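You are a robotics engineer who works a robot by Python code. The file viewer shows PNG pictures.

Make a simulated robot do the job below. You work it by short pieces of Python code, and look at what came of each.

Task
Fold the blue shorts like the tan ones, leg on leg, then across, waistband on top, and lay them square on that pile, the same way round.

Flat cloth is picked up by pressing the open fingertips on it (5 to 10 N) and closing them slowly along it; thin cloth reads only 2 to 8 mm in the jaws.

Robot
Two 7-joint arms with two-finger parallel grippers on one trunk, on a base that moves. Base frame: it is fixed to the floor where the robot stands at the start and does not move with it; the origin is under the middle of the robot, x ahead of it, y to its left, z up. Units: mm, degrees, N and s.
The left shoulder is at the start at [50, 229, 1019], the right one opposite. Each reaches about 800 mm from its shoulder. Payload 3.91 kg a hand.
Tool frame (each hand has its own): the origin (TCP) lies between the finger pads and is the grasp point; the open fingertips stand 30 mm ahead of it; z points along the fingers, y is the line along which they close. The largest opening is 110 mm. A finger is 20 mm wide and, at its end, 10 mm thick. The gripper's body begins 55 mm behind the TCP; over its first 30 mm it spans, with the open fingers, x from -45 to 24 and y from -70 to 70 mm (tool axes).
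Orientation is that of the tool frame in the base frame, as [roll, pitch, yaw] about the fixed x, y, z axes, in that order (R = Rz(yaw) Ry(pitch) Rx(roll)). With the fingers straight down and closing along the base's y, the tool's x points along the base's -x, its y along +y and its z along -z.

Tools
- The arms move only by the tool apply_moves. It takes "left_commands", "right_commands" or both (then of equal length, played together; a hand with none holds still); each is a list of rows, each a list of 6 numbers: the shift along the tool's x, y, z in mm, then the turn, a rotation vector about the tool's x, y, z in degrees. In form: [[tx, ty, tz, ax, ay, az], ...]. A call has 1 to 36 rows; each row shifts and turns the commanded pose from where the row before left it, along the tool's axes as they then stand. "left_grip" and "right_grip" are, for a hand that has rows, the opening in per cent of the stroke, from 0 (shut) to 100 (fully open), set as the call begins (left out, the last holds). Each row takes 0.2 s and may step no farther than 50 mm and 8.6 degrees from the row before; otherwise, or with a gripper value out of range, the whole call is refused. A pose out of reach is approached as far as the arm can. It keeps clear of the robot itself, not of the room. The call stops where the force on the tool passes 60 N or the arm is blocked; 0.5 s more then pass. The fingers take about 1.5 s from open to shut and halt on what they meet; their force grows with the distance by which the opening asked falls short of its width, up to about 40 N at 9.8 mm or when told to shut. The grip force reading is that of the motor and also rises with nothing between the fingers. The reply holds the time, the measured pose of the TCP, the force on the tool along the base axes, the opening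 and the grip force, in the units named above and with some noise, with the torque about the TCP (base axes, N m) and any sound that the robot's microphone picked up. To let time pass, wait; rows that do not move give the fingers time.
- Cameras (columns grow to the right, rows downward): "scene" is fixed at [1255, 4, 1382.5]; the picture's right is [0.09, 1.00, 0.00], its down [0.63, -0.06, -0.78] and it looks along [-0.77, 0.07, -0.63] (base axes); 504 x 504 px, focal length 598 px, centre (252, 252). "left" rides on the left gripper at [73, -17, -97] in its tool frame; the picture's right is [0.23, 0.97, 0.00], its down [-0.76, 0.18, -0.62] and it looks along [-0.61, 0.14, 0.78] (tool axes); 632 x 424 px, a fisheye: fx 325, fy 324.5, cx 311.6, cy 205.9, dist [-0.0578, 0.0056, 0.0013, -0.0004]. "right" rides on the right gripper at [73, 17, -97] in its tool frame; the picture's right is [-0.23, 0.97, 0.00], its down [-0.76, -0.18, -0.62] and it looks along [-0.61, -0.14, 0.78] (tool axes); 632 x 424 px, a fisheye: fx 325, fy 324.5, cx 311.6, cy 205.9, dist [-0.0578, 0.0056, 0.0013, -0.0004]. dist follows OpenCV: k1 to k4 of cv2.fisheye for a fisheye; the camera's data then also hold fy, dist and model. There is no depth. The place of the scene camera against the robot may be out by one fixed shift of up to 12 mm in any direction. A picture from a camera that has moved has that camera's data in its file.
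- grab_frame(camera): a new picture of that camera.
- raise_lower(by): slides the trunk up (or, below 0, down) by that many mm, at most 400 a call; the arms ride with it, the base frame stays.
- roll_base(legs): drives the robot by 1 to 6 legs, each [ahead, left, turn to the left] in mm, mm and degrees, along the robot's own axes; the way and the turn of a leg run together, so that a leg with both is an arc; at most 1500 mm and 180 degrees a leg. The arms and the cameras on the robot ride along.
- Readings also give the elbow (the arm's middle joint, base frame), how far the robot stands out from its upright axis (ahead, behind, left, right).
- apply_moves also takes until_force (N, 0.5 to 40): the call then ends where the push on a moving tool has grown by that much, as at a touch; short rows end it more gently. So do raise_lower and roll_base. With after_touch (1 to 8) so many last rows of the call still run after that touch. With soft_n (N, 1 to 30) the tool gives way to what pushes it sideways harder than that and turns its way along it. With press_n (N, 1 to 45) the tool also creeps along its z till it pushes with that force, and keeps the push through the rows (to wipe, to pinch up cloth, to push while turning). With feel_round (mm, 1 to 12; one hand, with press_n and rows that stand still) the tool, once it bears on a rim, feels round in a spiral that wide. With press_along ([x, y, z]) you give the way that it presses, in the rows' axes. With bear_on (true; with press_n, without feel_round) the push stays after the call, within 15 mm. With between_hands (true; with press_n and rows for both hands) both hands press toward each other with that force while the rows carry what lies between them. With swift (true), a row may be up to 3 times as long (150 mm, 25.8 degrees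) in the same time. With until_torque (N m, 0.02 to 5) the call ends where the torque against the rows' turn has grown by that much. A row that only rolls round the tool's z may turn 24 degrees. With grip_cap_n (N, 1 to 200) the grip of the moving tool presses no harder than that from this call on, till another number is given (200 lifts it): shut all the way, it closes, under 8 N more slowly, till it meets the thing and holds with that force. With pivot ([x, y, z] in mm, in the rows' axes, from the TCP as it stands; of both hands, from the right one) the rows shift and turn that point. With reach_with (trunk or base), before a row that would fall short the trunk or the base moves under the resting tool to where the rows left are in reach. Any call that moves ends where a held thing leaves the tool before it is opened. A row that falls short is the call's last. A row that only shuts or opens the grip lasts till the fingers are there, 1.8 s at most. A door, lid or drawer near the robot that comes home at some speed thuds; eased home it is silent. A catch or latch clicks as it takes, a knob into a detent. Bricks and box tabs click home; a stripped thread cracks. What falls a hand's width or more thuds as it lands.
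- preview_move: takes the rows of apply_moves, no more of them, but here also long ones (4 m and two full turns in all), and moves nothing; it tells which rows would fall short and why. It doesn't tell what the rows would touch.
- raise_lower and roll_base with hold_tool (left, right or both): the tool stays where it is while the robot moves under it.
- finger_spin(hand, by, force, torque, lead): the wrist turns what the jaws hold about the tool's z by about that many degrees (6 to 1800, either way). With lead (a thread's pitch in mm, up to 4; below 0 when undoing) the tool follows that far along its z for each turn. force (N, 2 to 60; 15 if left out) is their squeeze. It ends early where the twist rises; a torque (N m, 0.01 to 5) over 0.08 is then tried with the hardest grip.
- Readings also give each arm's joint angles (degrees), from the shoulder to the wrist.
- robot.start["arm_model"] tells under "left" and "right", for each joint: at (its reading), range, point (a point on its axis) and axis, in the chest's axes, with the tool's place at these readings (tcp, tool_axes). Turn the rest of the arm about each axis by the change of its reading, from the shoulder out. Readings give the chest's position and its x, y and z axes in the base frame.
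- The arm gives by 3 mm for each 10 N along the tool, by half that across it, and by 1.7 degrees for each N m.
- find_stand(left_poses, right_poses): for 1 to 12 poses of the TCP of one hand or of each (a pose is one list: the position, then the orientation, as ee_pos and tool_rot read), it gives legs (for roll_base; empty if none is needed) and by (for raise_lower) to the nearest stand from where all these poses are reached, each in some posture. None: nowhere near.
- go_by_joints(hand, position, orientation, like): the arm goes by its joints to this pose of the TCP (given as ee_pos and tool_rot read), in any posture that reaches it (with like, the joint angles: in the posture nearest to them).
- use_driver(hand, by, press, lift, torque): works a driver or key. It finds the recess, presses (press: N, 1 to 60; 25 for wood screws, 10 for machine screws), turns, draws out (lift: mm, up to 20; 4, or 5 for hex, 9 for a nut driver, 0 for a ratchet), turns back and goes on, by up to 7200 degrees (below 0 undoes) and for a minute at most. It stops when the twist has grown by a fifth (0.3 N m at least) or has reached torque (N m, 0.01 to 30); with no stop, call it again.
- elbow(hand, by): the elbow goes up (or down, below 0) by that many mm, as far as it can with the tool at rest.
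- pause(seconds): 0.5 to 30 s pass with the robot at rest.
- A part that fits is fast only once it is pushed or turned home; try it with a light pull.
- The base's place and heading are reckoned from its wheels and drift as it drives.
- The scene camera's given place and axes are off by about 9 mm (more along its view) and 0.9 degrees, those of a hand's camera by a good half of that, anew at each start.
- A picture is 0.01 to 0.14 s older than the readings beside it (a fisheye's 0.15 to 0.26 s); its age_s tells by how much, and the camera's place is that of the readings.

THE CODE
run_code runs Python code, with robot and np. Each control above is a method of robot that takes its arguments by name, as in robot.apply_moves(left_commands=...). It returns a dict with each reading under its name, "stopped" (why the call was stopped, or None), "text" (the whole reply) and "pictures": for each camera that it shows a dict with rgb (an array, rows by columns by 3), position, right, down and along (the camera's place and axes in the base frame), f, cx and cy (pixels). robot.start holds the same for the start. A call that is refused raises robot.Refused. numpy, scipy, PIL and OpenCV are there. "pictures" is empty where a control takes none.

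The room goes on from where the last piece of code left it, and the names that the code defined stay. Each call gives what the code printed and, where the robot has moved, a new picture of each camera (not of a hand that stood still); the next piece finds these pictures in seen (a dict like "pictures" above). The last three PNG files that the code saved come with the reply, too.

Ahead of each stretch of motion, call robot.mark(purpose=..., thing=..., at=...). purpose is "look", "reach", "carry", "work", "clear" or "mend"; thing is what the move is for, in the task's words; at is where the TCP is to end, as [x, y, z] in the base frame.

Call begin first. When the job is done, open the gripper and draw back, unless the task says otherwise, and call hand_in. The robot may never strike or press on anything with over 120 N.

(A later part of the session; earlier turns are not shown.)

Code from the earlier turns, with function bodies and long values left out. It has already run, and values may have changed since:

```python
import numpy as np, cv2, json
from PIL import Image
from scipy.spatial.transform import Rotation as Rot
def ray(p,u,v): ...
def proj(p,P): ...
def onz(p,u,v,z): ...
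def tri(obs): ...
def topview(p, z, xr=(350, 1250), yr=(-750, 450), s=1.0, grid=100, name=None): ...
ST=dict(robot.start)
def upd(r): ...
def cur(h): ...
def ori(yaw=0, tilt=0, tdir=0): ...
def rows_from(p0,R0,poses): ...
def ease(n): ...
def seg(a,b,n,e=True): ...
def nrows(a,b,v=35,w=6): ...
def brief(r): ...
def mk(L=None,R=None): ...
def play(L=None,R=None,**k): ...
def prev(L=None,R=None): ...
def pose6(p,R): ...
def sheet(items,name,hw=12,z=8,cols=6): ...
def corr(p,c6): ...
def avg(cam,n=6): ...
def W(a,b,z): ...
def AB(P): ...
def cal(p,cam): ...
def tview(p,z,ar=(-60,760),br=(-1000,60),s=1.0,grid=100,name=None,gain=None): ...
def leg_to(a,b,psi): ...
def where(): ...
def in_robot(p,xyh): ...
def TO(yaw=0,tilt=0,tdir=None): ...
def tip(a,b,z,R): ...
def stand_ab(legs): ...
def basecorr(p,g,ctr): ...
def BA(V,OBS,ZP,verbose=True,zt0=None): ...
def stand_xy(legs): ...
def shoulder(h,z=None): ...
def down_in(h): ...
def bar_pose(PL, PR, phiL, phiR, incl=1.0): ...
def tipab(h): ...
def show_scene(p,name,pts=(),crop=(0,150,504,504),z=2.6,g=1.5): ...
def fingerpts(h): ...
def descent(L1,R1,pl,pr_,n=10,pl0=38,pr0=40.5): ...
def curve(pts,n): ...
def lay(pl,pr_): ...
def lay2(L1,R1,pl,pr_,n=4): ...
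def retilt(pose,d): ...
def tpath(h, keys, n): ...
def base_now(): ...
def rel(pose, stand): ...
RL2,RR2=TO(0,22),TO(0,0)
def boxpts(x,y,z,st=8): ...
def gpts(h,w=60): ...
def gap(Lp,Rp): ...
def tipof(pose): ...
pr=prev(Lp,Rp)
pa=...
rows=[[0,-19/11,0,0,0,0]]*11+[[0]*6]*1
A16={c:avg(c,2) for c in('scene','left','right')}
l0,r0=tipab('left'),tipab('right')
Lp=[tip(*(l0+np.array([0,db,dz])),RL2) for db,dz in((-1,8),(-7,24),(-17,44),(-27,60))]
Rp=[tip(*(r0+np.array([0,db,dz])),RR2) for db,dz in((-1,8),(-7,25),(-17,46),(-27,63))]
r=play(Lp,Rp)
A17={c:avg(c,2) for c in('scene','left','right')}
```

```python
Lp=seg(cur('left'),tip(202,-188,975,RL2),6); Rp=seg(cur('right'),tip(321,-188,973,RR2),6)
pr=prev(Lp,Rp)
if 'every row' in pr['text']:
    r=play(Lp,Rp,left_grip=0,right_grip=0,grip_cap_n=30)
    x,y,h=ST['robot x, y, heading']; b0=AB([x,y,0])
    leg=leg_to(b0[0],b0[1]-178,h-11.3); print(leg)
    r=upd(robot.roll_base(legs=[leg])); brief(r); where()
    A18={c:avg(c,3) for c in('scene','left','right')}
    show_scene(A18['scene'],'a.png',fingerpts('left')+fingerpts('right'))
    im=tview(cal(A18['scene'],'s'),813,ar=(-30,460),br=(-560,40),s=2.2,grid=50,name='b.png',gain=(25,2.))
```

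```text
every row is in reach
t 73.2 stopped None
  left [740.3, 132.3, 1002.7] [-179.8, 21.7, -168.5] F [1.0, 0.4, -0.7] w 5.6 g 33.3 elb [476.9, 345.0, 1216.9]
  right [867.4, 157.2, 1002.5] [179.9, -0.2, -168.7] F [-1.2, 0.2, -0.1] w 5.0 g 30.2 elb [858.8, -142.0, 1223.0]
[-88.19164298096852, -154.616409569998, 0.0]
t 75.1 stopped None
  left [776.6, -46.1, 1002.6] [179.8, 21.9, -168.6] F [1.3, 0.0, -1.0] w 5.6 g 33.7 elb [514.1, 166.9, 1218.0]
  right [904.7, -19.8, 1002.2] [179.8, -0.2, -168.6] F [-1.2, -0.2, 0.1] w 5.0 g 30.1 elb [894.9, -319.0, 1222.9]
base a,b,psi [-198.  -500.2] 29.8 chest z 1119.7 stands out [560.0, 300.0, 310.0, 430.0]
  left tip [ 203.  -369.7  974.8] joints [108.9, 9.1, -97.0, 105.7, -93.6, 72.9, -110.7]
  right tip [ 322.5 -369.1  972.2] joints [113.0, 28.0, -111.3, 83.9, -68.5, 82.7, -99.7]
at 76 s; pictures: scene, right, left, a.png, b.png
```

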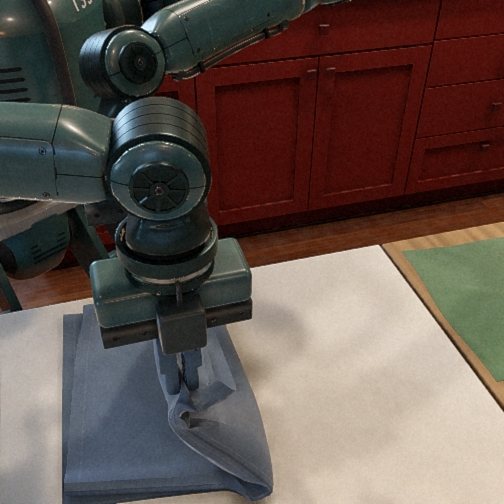

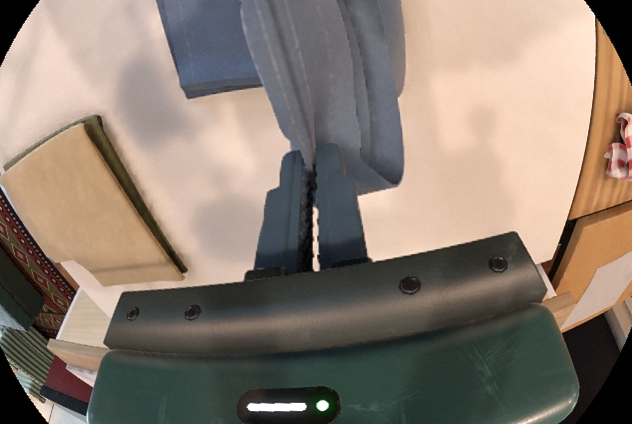

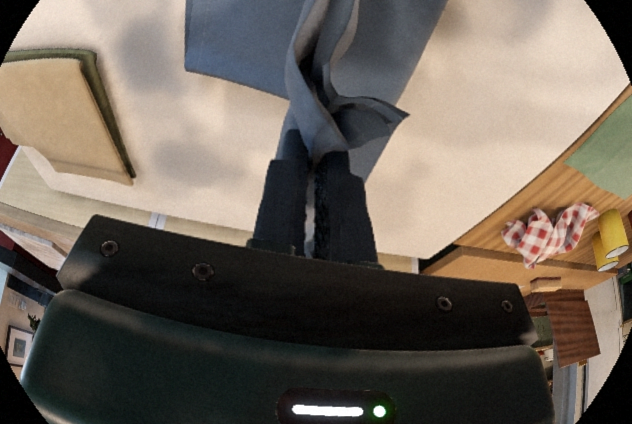

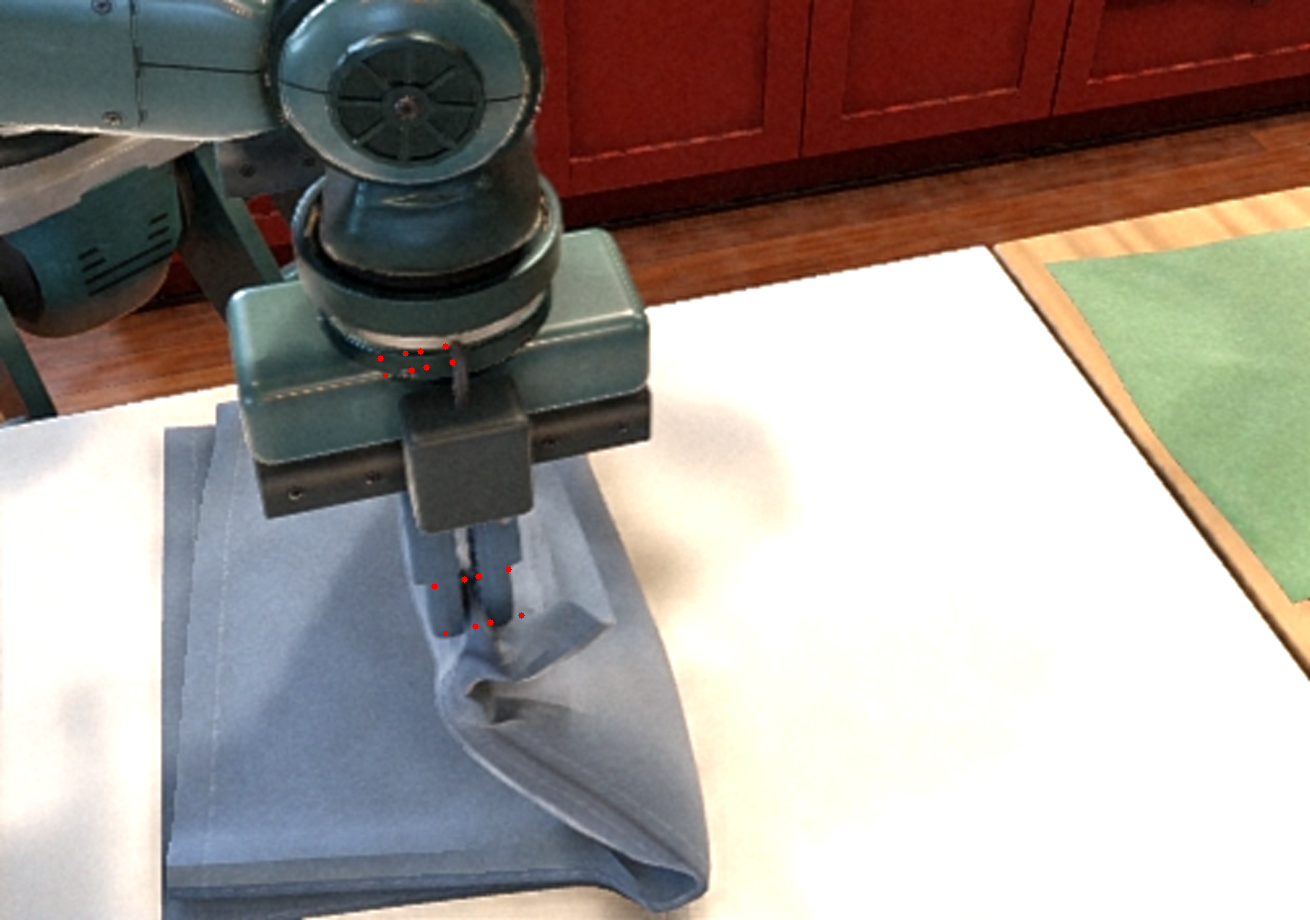

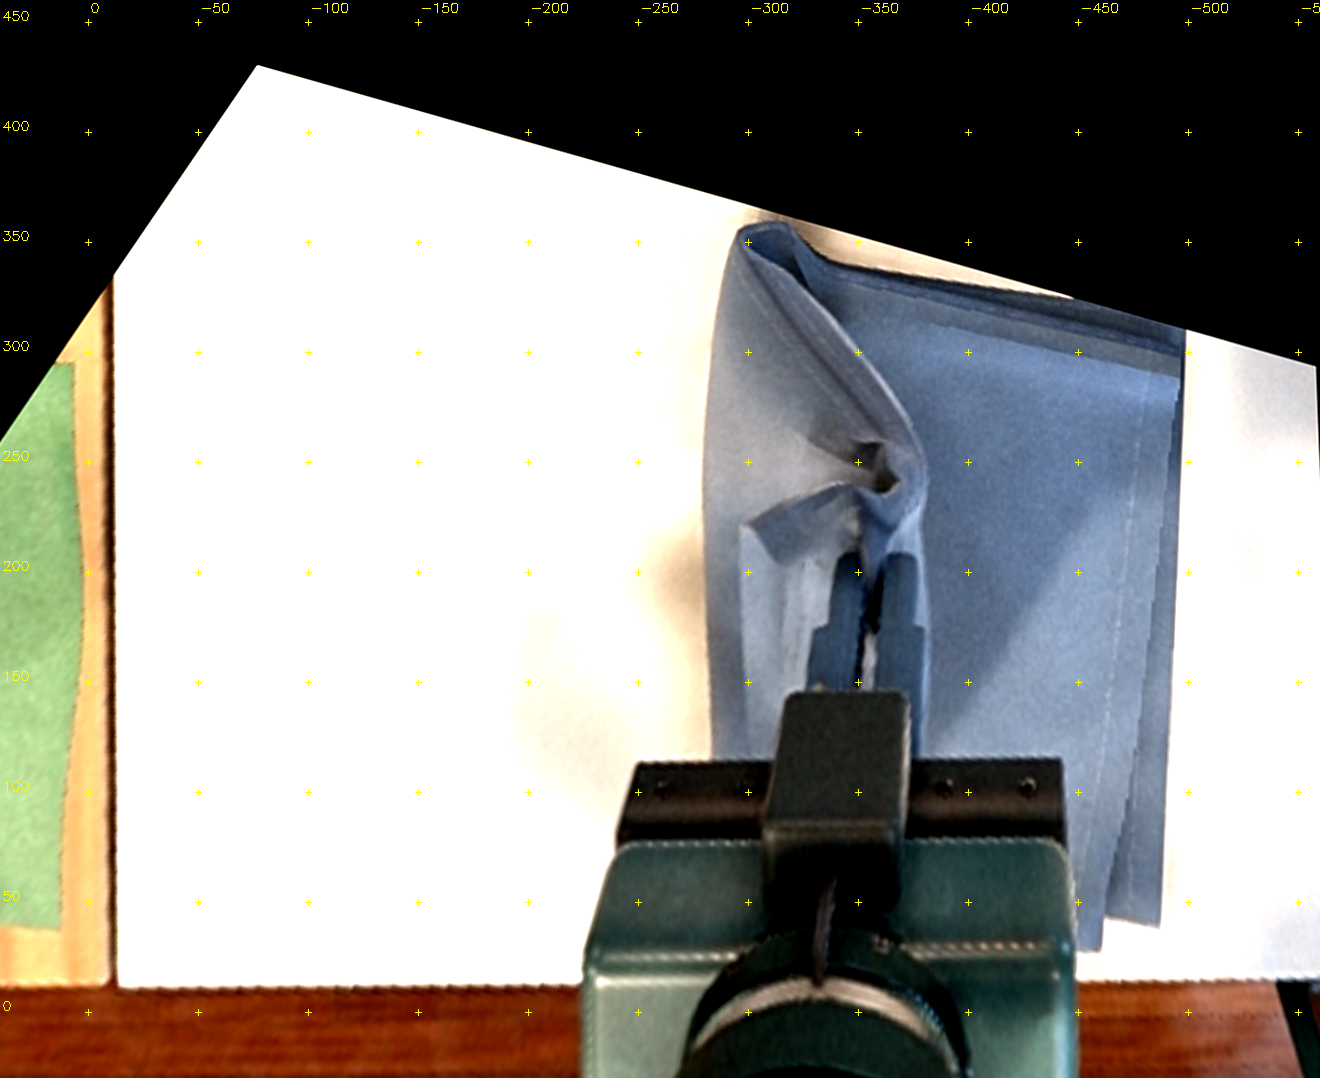

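```python
def two(keysL,keysR,n,RL_,RR_):
    cl=curve([tipab('left')]+keysL,n); cr=curve([tipab('right')]+keysR,n)
    return [tip(*q,RL_) for q in cl],[tip(*q,RR_) for q in cr]
Lp,Rp=two([(202,-400,953),(200,-448,884),(199,-480,838)],[(322,-399,950),(320,-447,881),(319,-479,835)],10,RL2,RR2)
pr=prev(Lp,Rp)
if 'every row' in pr['text']:
    r=play(Lp,Rp); where()
    A19={c:avg(c,3) for c in('scene','left','right')}
    show_scene(A19['scene'],'a.png',fingerpts('left')+fingerpts('right'))
    im=tview(cal(A19['scene'],'s'),815,ar=(-30,460),br=(-600,0),s=2.2,grid=50,name='b.png',gain=(25,2.))
```

```text
every row is in reach
t 78.5 stopped None
  left [793.9, -154.2, 865.8] [-179.9, 22.2, -168.7] F [1.4, 0.2, -0.2] w 5.6 g 34.0 elb [593.0, 83.1, 1145.0]
  right [922.3, -127.6, 865.0] [179.8, -0.2, -168.6] F [-0.9, 0.4, 0.6] w 5.0 g 30.0 elb [918.0, -406.9, 1166.8]
base a,b,psi [-193.3 -507.2] 29.6 chest z 1118.8 stands out [500.0, 300.0, 300.0, 510.0]
  left tip [ 199.  -479.3  838. ] joints [96.2, -12.7, -108.5, 96.5, -109.7, 66.5, -93.3]
  right tip [ 318.6 -478.2  835. ] joints [104.8, 46.2, -121.6, 102.4, -83.7, 67.6, -98.3]
at 78 s; pictures: scene, right, left, a.png, b.png
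```

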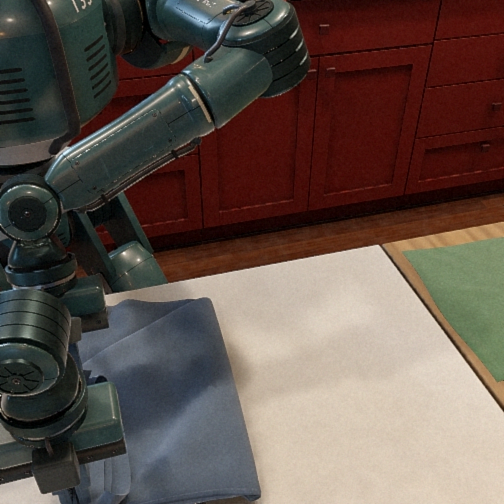

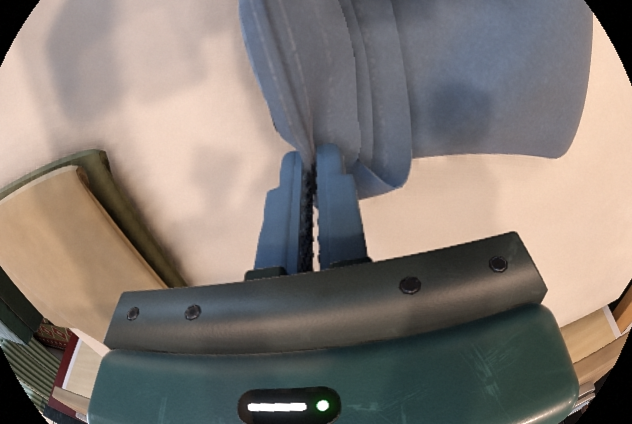

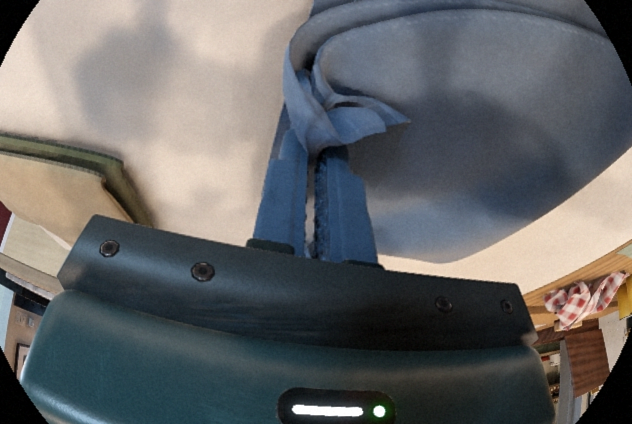

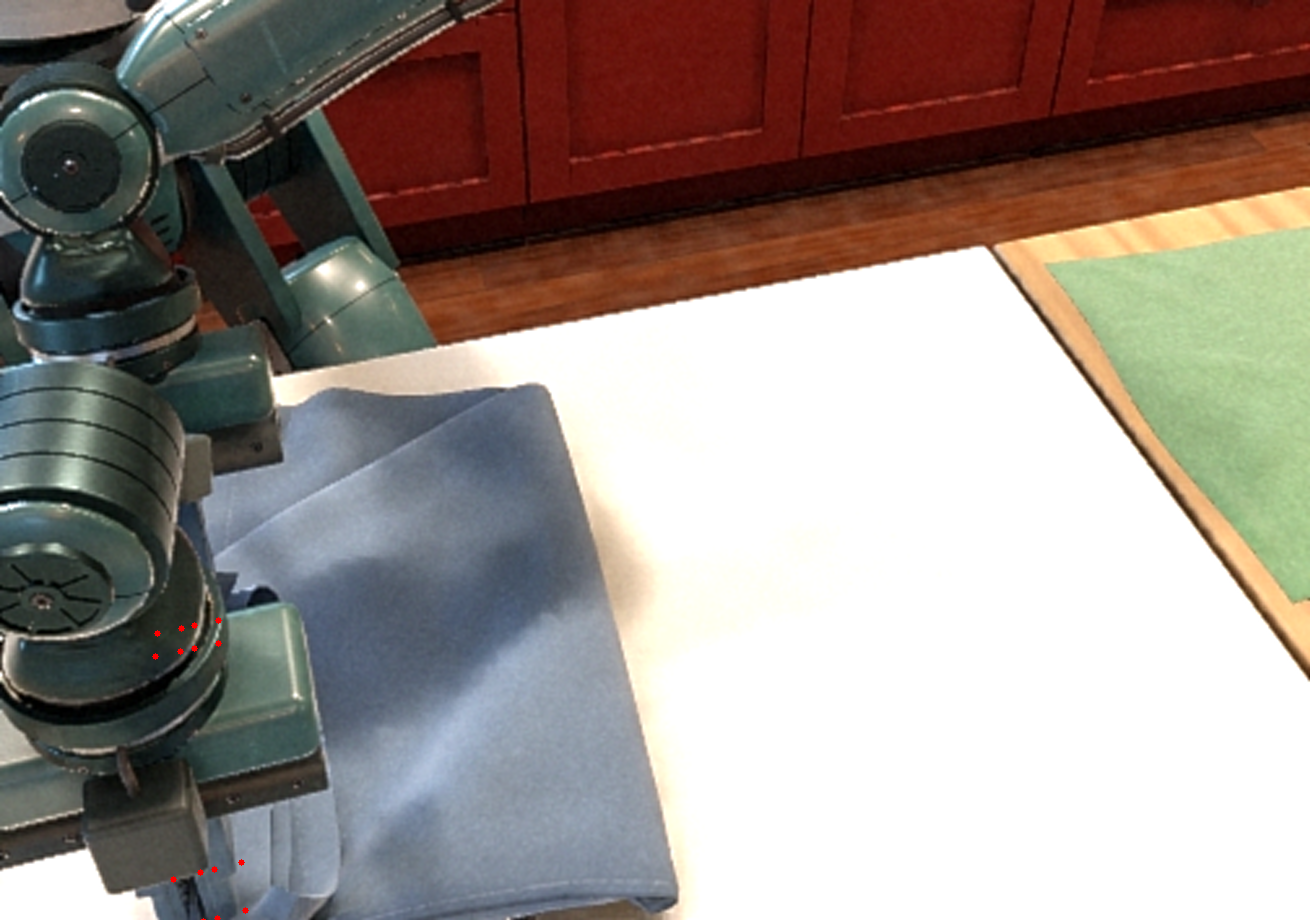

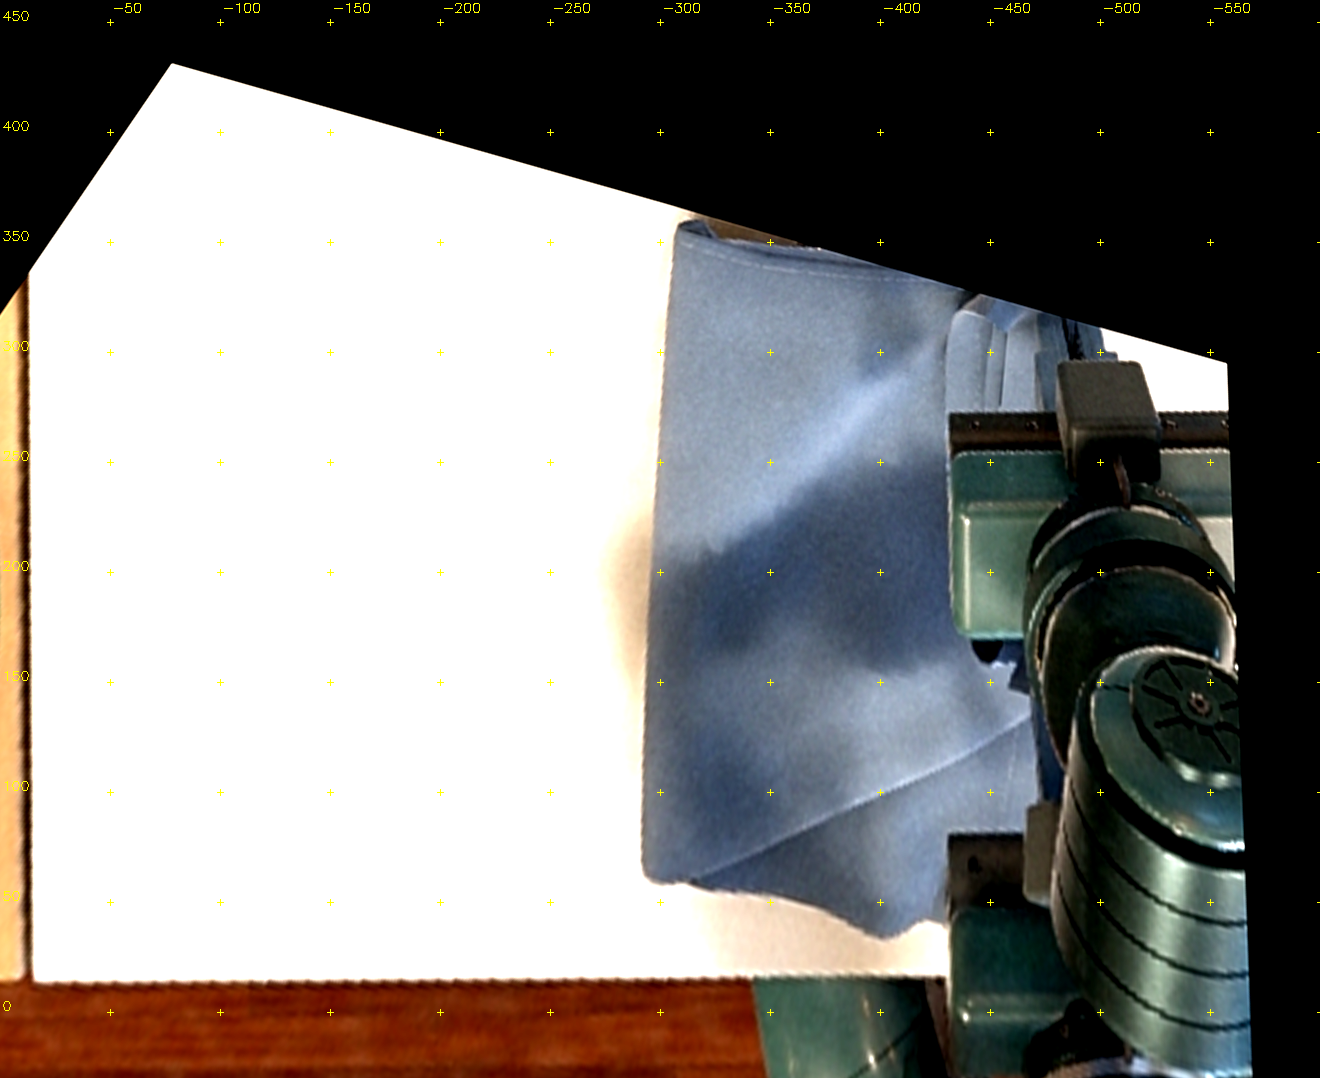

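```python
l0,r0=tipab('left'),tipab('right')
offs=[(-2,-2),(-5,-3),(-8,0),(-9,10),(-6,24),(2,36),(10,42)]
Lp=[tip(*(l0+np.array([0,db,dz])),RL2) for db,dz in offs]; Rp=[tip(*(r0+np.array([0,db,dz])),RR2) for db,dz in offs]
pr=prev(Lp,Rp)
if 'every row' in pr['text']:
    robot.mark(purpose="clear",thing="waistband of the blue shorts",at=list(map(float,Rp[-1][0])))
    r=play(Lp,Rp,left_grip=36,right_grip=36,grip_cap_n=200); where()
    A20={c:avg(c,3) for c in('scene','left','right')}
    ims=[tview(cal(A20[c],c),820,ar=(100,420),br=(-620,-380),s=1.9,grid=50,gain=(25,1.7)) for c in('scene','left','right')]
    Image.fromarray(np.hstack(ims)).save('b.png')
```

```text
every row is in reach
t 80.9 stopped None
  left [792.8, -144.0, 907.5] [179.9, 21.8, -168.9] F [0.2, -0.2, -0.3] w 39.7 g 0.1 elb [583.1, 95.0, 1167.8]
  right [920.0, -118.3, 906.4] [-179.6, 0.2, -168.7] F [0.5, 0.1, 0.5] w 40.0 g 0.1 elb [916.1, -405.1, 1183.2]
base a,b,psi [-193.3 -507.2] 29.6 chest z 1118.8 stands out [510.0, 300.0, 300.0, 510.0]
  left tip [ 199.7 -469.   879.6] joints [100.3, -9.7, -103.8, 98.6, -104.6, 69.4, -96.6]
  right tip [ 318.4 -469.   876.4] joints [108.5, 45.4, -118.6, 102.4, -80.4, 73.0, -98.0]
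at 81 s; pictures: scene, right, left, b.png
```

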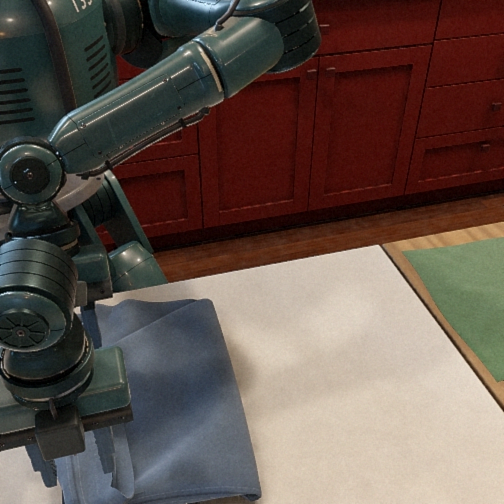

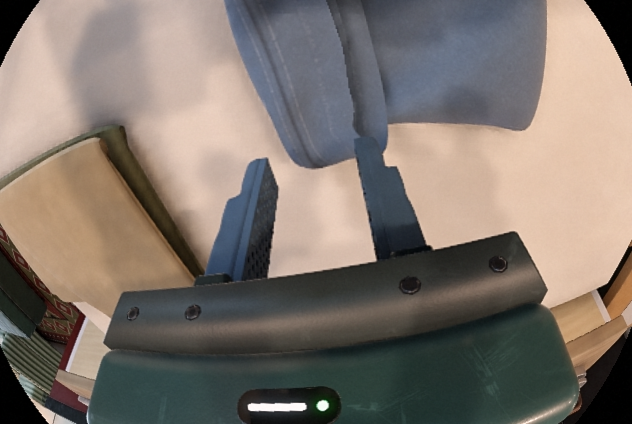

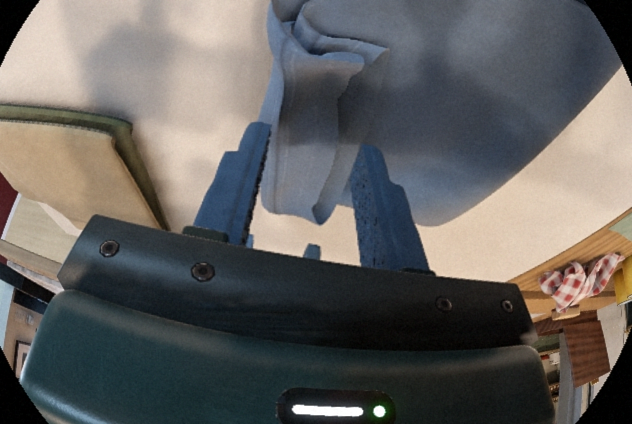

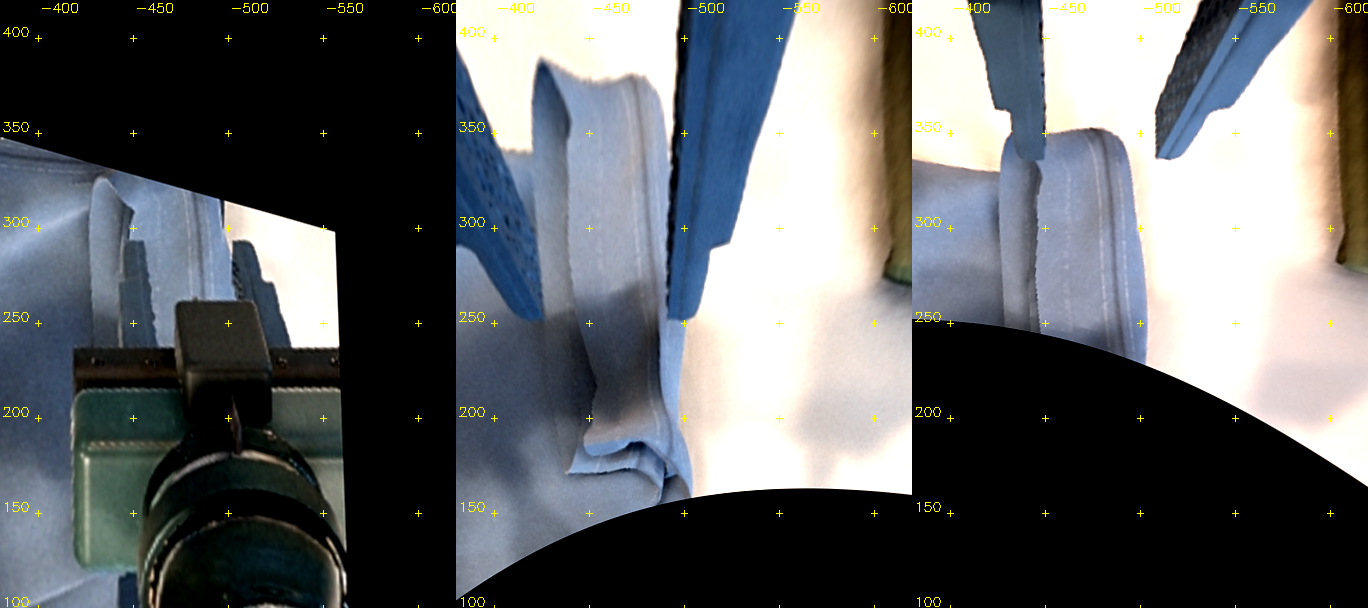

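```python
Lp=tpath('left',[(180,-400,872),(166,-362,850),(165,-360,828,0,22)],7)
Rp=tpath('right',[(308,-425,874),(301,-402,855),(300,-400,836,0,0)],7)
print(gap(Lp,Rp)); pr=prev(Lp,Rp)
if 'every row' in pr['text']:
    robot.mark(purpose="mend",thing="doubled-back waistband of the blue shorts",at=list(map(float,W(300,-585,845))))
    r=play(Lp,Rp,left_grip=62,right_grip=4)
    r=upd(robot.apply_moves(left_commands=[[0]*6]*6,press_n=7,press_along=list(map(float,down_in('left'))),bear_on=True)); brief(r); where()
    A20={c:avg(c,2) for c in('scene','left','right')}
    ims=[tview(cal(A20[c],c),820,ar=(100,420),br=(-560,-280),s=1.6,grid=50,gain=(25,1.7)) for c in('scene','left','right')]
    Image.fromarray(np.hstack(ims)).save('b.png')
```

```text
[20, 22, 26, 29, 34, 36, 38]
every row is in reach
t 82.8 stopped None
  left [737.3, -44.6, 856.7] [-180.0, 22.0, -168.4] F [0.0, 0.3, -0.1] w 67.6 g 0.1 elb [524.1, 178.0, 1148.9]
  right [888.6, -53.5, 866.5] [-180.0, 0.3, -168.7] F [0.6, 0.2, 0.3] w 3.7 g 0.0 elb [913.0, -332.1, 1166.9]
t 84.3 stopped None
  left [737.3, -44.2, 845.1] [179.9, 22.2, -168.4] F [-0.2, 0.6, 4.8] w 67.6 g 0.0 elb [525.1, 177.0, 1141.7]
  right [888.8, -53.6, 866.7] [179.8, -0.2, -168.7] F [0.5, 0.3, -0.2] w 3.7 g 0.1 elb [912.9, -333.3, 1166.0]
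base a,b,psi [-193.3 -507.2] 29.6 chest z 1119.3 stands out [530.0, 300.0, 320.0, 450.0]
  left tip [ 165.  -360.2  817.3] joints [95.6, 8.7, -114.0, 113.1, -118.2, 62.7, -94.7]
  right tip [ 300.3 -399.1  836.7] joints [101.9, 32.7, -118.0, 94.7, -80.9, 67.8, -92.6]
at 84 s; pictures: scene, right, left, b.png
```

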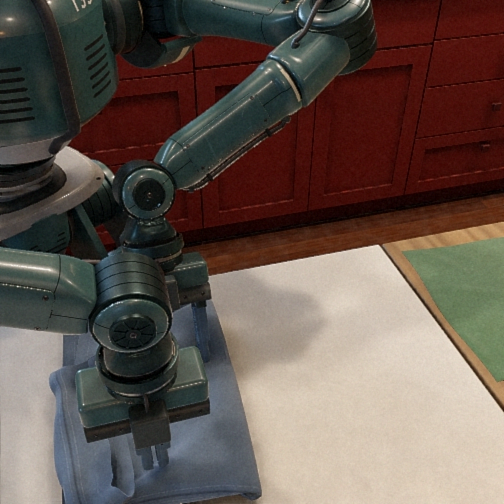

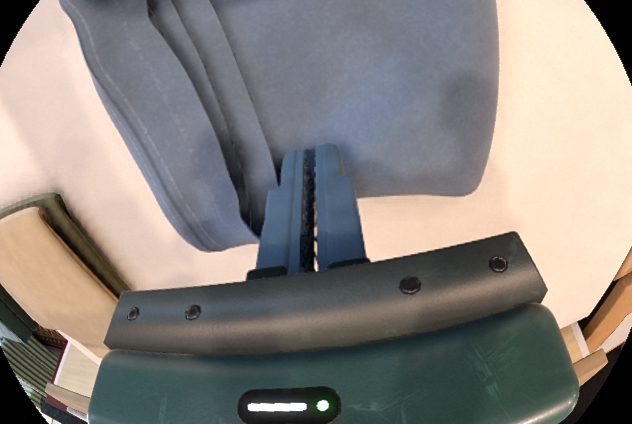

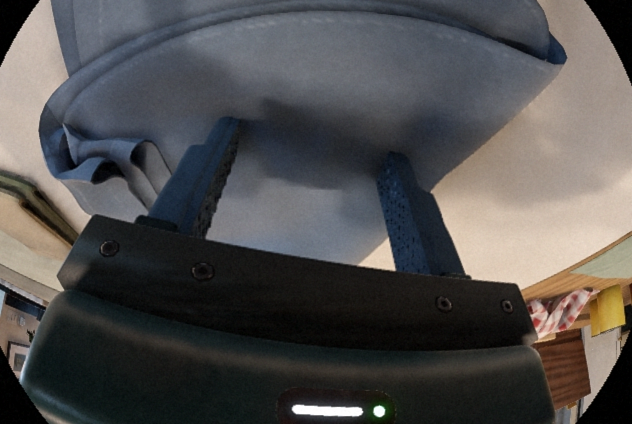

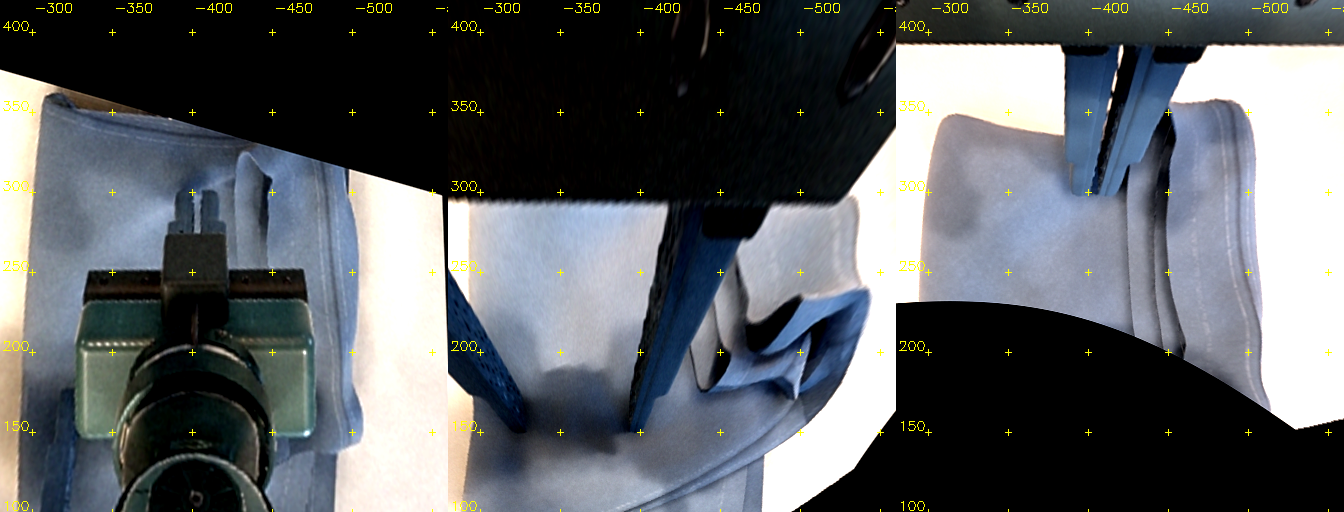

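```python
Rp=[tip(298,-400,825,RR2),tip(296,-403,816.5,RR2)]+[tip(296-10*s,-403-180*s,float(np.interp(-403-180*s,[-583,-545,-505,-403],[812.5,812.5,816,816])),RR2) for s in np.linspace(0,1,11)[1:]]+[tip(286,-588,822,RR2),tip(284,-588,845,RR2),tip(280,-580,865,RR2)]
pr=prev(None,Rp)
if 'every row' in pr['text']:
    r=play(None,Rp); where()
    A21={c:avg(c,3) for c in('scene','left','right')}
    ims=[tview(cal(A21[c],c),815,ar=(0,420),br=(-640,-280),s=1.3,grid=50,gain=(25,1.7)) for c in('scene','left','right')]
    Image.fromarray(np.hstack(ims)).save('b.png')
```

```text
every row is in reach
t 87.7 stopped None
  left [737.0, -44.2, 844.7] [-180.0, 22.3, -168.4] F [0.4, 0.8, 6.7] w 67.6 g 0.1 elb [525.0, 177.9, 1139.9]
  right [903.4, -235.4, 895.1] [-180.0, 0.4, -168.7] F [0.1, -0.1, 0.1] w 3.7 g 0.0 elb [888.9, -529.0, 1148.0]
base a,b,psi [-193.3 -507.2] 29.6 chest z 1115.3 stands out [420.0, 300.0, 320.0, 580.0]
  left tip [ 164.8 -360.2  816.9] joints [96.1, 8.9, -113.8, 113.5, -117.9, 62.8, -94.7]
  right tip [ 279.3 -580.3  865.1] joints [109.8, 69.7, -118.8, 121.8, -90.0, 77.8, -100.0]
at 88 s; pictures: scene, right, b.png
```

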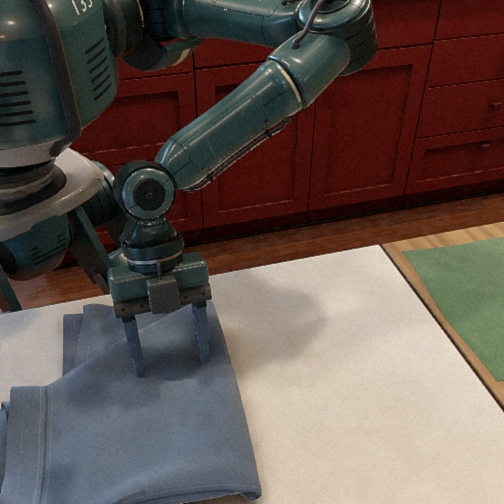

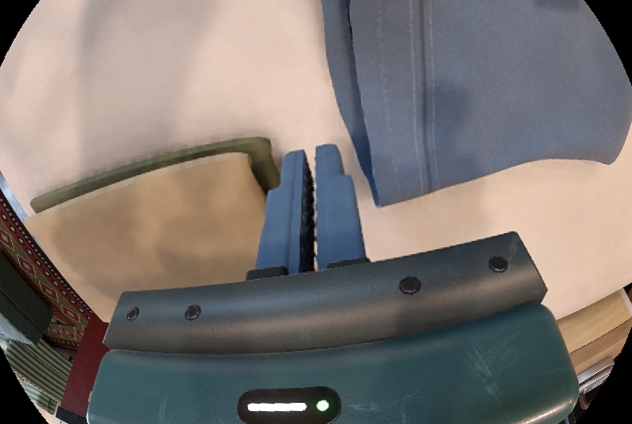

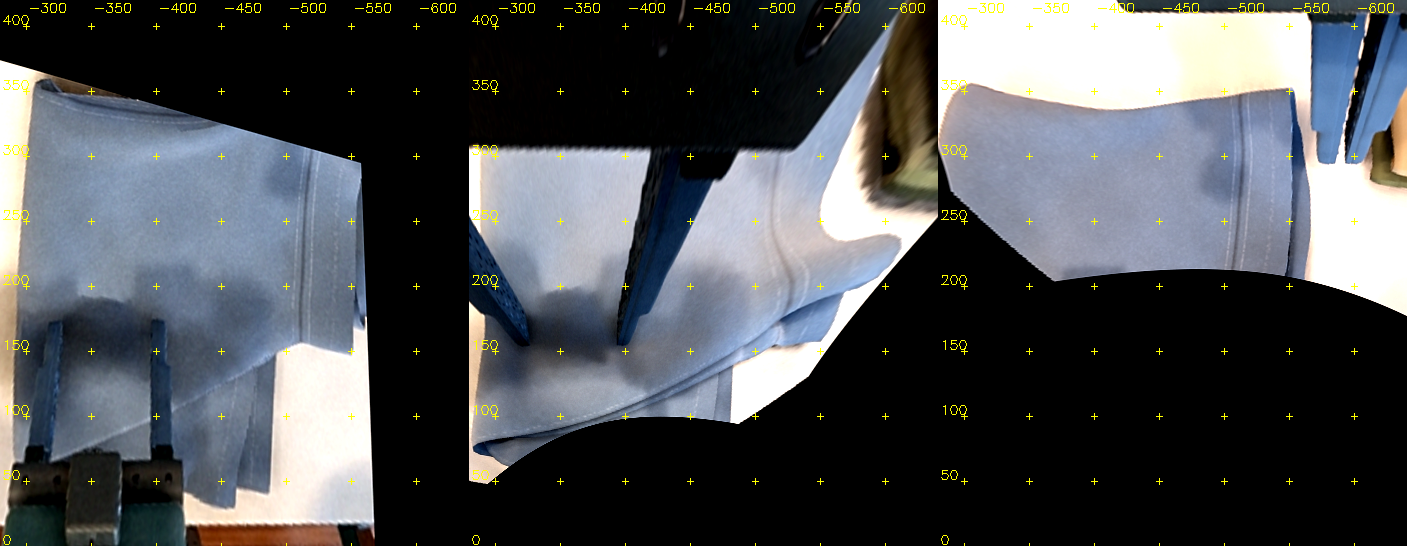

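```python
S3=(-228,-390,0)
YP=-2.5
RL3=ori(11.3+YP,8,11.3+YP+180); RR3=ori(11.3+YP-180,8,11.3+YP)
gL,gR=rel(tip(305,-350,890,RL3),S3),rel(tip(110,-342,890,RR3),S3)
tl,tr=tipof(gL),tipof(gR); print(tl,tr)
n=24
def spin_path(h,keys,R1,dyaw,n,rot_s=None):
    # turn by dyaw about the vertical (may pass 180), blending in the rest of the turn
    p0,R0=cur(h); pts=curve([tipab(h)]+keys,n)
    Rz=lambda d:Rot.from_euler('z',d,degrees=True)
    rv=(R0.inv()*(Rz(-dyaw)*R1)).as_rotvec()
    ss=ease(n) if rot_s is None else rot_s
    return [tip(*q,Rz(dyaw*s)*R0*Rot.from_rotvec(rv*s)) for q,s in zip(pts,ss)]
lin=np.arange(1,n+1)/n; rs=0.5*lin+0.5*ease(n)
Lp=spin_path('left',[(163,-358,860),(215,-260,890),tuple(tl)],gL[1],27,n,np.clip((ease(n)-0.1)/0.9,0,1))
Rp=spin_path('right',[(230,-575,892),(110,-480,895),tuple(tr)],gR[1],-153,n,rs)
print(gap(Lp,Rp)); print(max(np.linalg.norm(r[3:]) for r in mk(None,Rp)['right_commands']))
pr=prev(Lp,Rp)
```

```text
[ 250.34170955 -209.19787244  890.        ] [  76.83866336 -298.56057699  890.        ]
[110, 101, 91, 81, 70, 59, 47, 35, 25, 16, 12, 21, 29, 23, 20, 16, 14, 15, 16, 19, 23, 28, 34, 39]
7.283767636496338
every row is in reach
at 88 s; pictures: scene
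```

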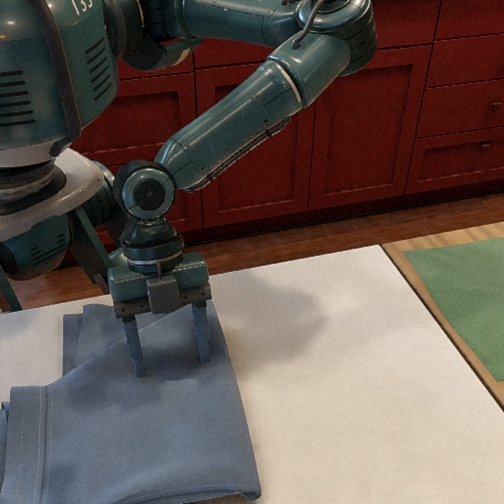

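```python
m=13
Lp=spin_path('left',[(163,-358,860),(212,-262,890),tuple(tl)],gL[1],27,m,np.clip((ease(m)-0.1)/0.9,0,1)); Lp=Lp+[Lp[-1]]*(n-m)
Rp=spin_path('right',[(215,-585,892),(85,-490,895),(66,-380,892),tuple(tr)],gR[1],-153,n,rs)
print(gap(Lp,Rp)); pr=prev(Lp,Rp)
if 'every row' in pr['text'] and min(gap(Lp,Rp))>25:
    robot.mark(purpose="reach",thing="cross fold of the folded blue shorts",at=list(map(float,W(305,-350,845))))
    r=play(Lp,Rp,left_grip=60,right_grip=60); where()
    if r['stopped'] is None:
        leg=leg_to(*S3); print(leg)
        r=upd(robot.roll_base(legs=[leg])); brief(r); where()
    A22={c:avg(c,3) for c in('scene','left','right')}
    show_scene(A22['scene'],'a.png',fingerpts('left')+fingerpts('right'))
    ims=[tview(cal(A22[c],c),816,ar=(-20,420),br=(-600,-250),s=1.3,grid=50,gain=(25,1.7)) for c in('scene','left','right')]
    Image.fromarray(np.hstack(ims)).save('b.png')
```

```text
[110, 102, 95, 91, 94, 102, 117, 138, 140, 142, 145, 148, 147, 133, 117, 103, 89, 78, 68, 59, 52, 47, 42, 39]
right hand would fall short: row 9, 10, 11, 12, 13, 14, 15 (row 9: joint 4 at its end (1 is at the shoulder); short by 13.0 mm and 4.0 degrees; the last pose is in reach with the trunk moved by -200.0 mm; with reach_with the robot looks for a place from which the rows are in reach)
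at 88 s; pictures: scene
```

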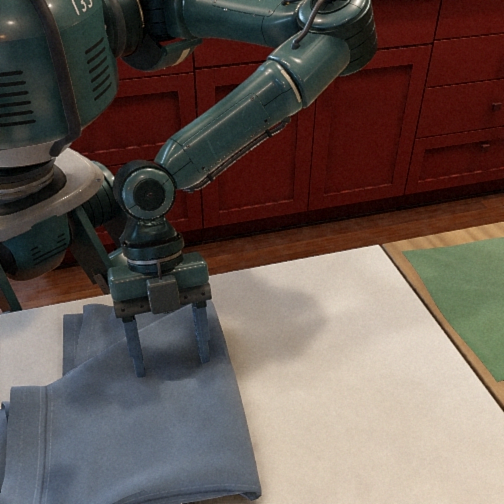

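```python
Rp=spin_path('right',[(225,-545,892),(125,-450,895),tuple(tr)],gR[1],-153,n,rs)
print(gap(Lp,Rp)); pr=prev(Lp,Rp)
if 'every row' in pr['text'] and min(gap(Lp,Rp))>25:
    robot.mark(purpose="reach",thing="cross fold of the folded blue shorts",at=list(map(float,W(305,-350,845))))
    r=play(Lp,Rp,left_grip=60,right_grip=60); where()
    if r['stopped'] is None:
        leg=leg_to(*S3); print(leg)
        r=upd(robot.roll_base(legs=[leg])); brief(r); where()
    A22={c:avg(c,3) for c in('scene','left','right')}
    show_scene(A22['scene'],'a.png',fingerpts('left')+fingerpts('right'))
    ims=[tview(cal(A22[c],c),816,ar=(-20,420),br=(-600,-250),s=1.3,grid=50,gain=(25,1.7)) for c in('scene','left','right')]
    Image.fromarray(np.hstack(ims)).save('b.png')
```

```text
[106, 92, 78, 67, 64, 66, 71, 83, 96, 93, 94, 96, 97, 86, 76, 68, 60, 54, 49, 45, 42, 40, 39, 39]
every row is in reach
t 93.0 stopped None
  left [806.6, 124.7, 915.8] [-180.0, -8.1, -141.8] F [-0.6, -0.5, -0.6] w 64.5 g 0.1 elb [531.2, 172.2, 1138.9]
  right [647.8, -0.2, 920.1] [-180.0, -7.6, 38.2] F [0.5, -0.1, 0.3] w 66.3 g 0.0 elb [839.1, -204.1, 1211.1]
base a,b,psi [-193.3 -507.2] 29.6 chest z 1115.2 stands out [620.0, 300.0, 320.0, 300.0]
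  left tip [ 251.  -210.2  886.1] joints [95.3, 7.6, -102.6, 59.4, -73.3, 88.0, -132.8]
  right tip [  78.1 -297.8  890.4] joints [109.0, 4.7, -107.2, 111.3, -84.8, 71.2, 106.7]
[-3.5979309988703476, 123.58188236813564, -29.599999999999998]
t 94.9 stopped None
  left [886.8, -6.6, 915.5] [-180.0, -8.1, -171.4] F [-0.4, 0.1, -0.6] w 64.5 g 0.1 elb [669.9, 170.1, 1138.8]
  right [686.8, -37.4, 919.9] [-179.9, -7.6, 8.8] F [0.0, 0.0, -0.2] w 66.3 g 0.0 elb [752.9, -309.1, 1210.2]
base a,b,psi [-228.  -388.4] 0.2 chest z 1115.1 stands out [620.0, 300.0, 320.0, 300.0]
  left tip [ 303.4 -352.5  885.8] joints [95.3, 7.5, -102.6, 59.4, -73.3, 88.0, -132.8]
  right tip [ 109.5 -343.9  890.2] joints [108.9, 4.8, -107.2, 111.3, -84.9, 71.2, 106.5]
at 95 s; pictures: scene, right, left, a.png, b.png
```

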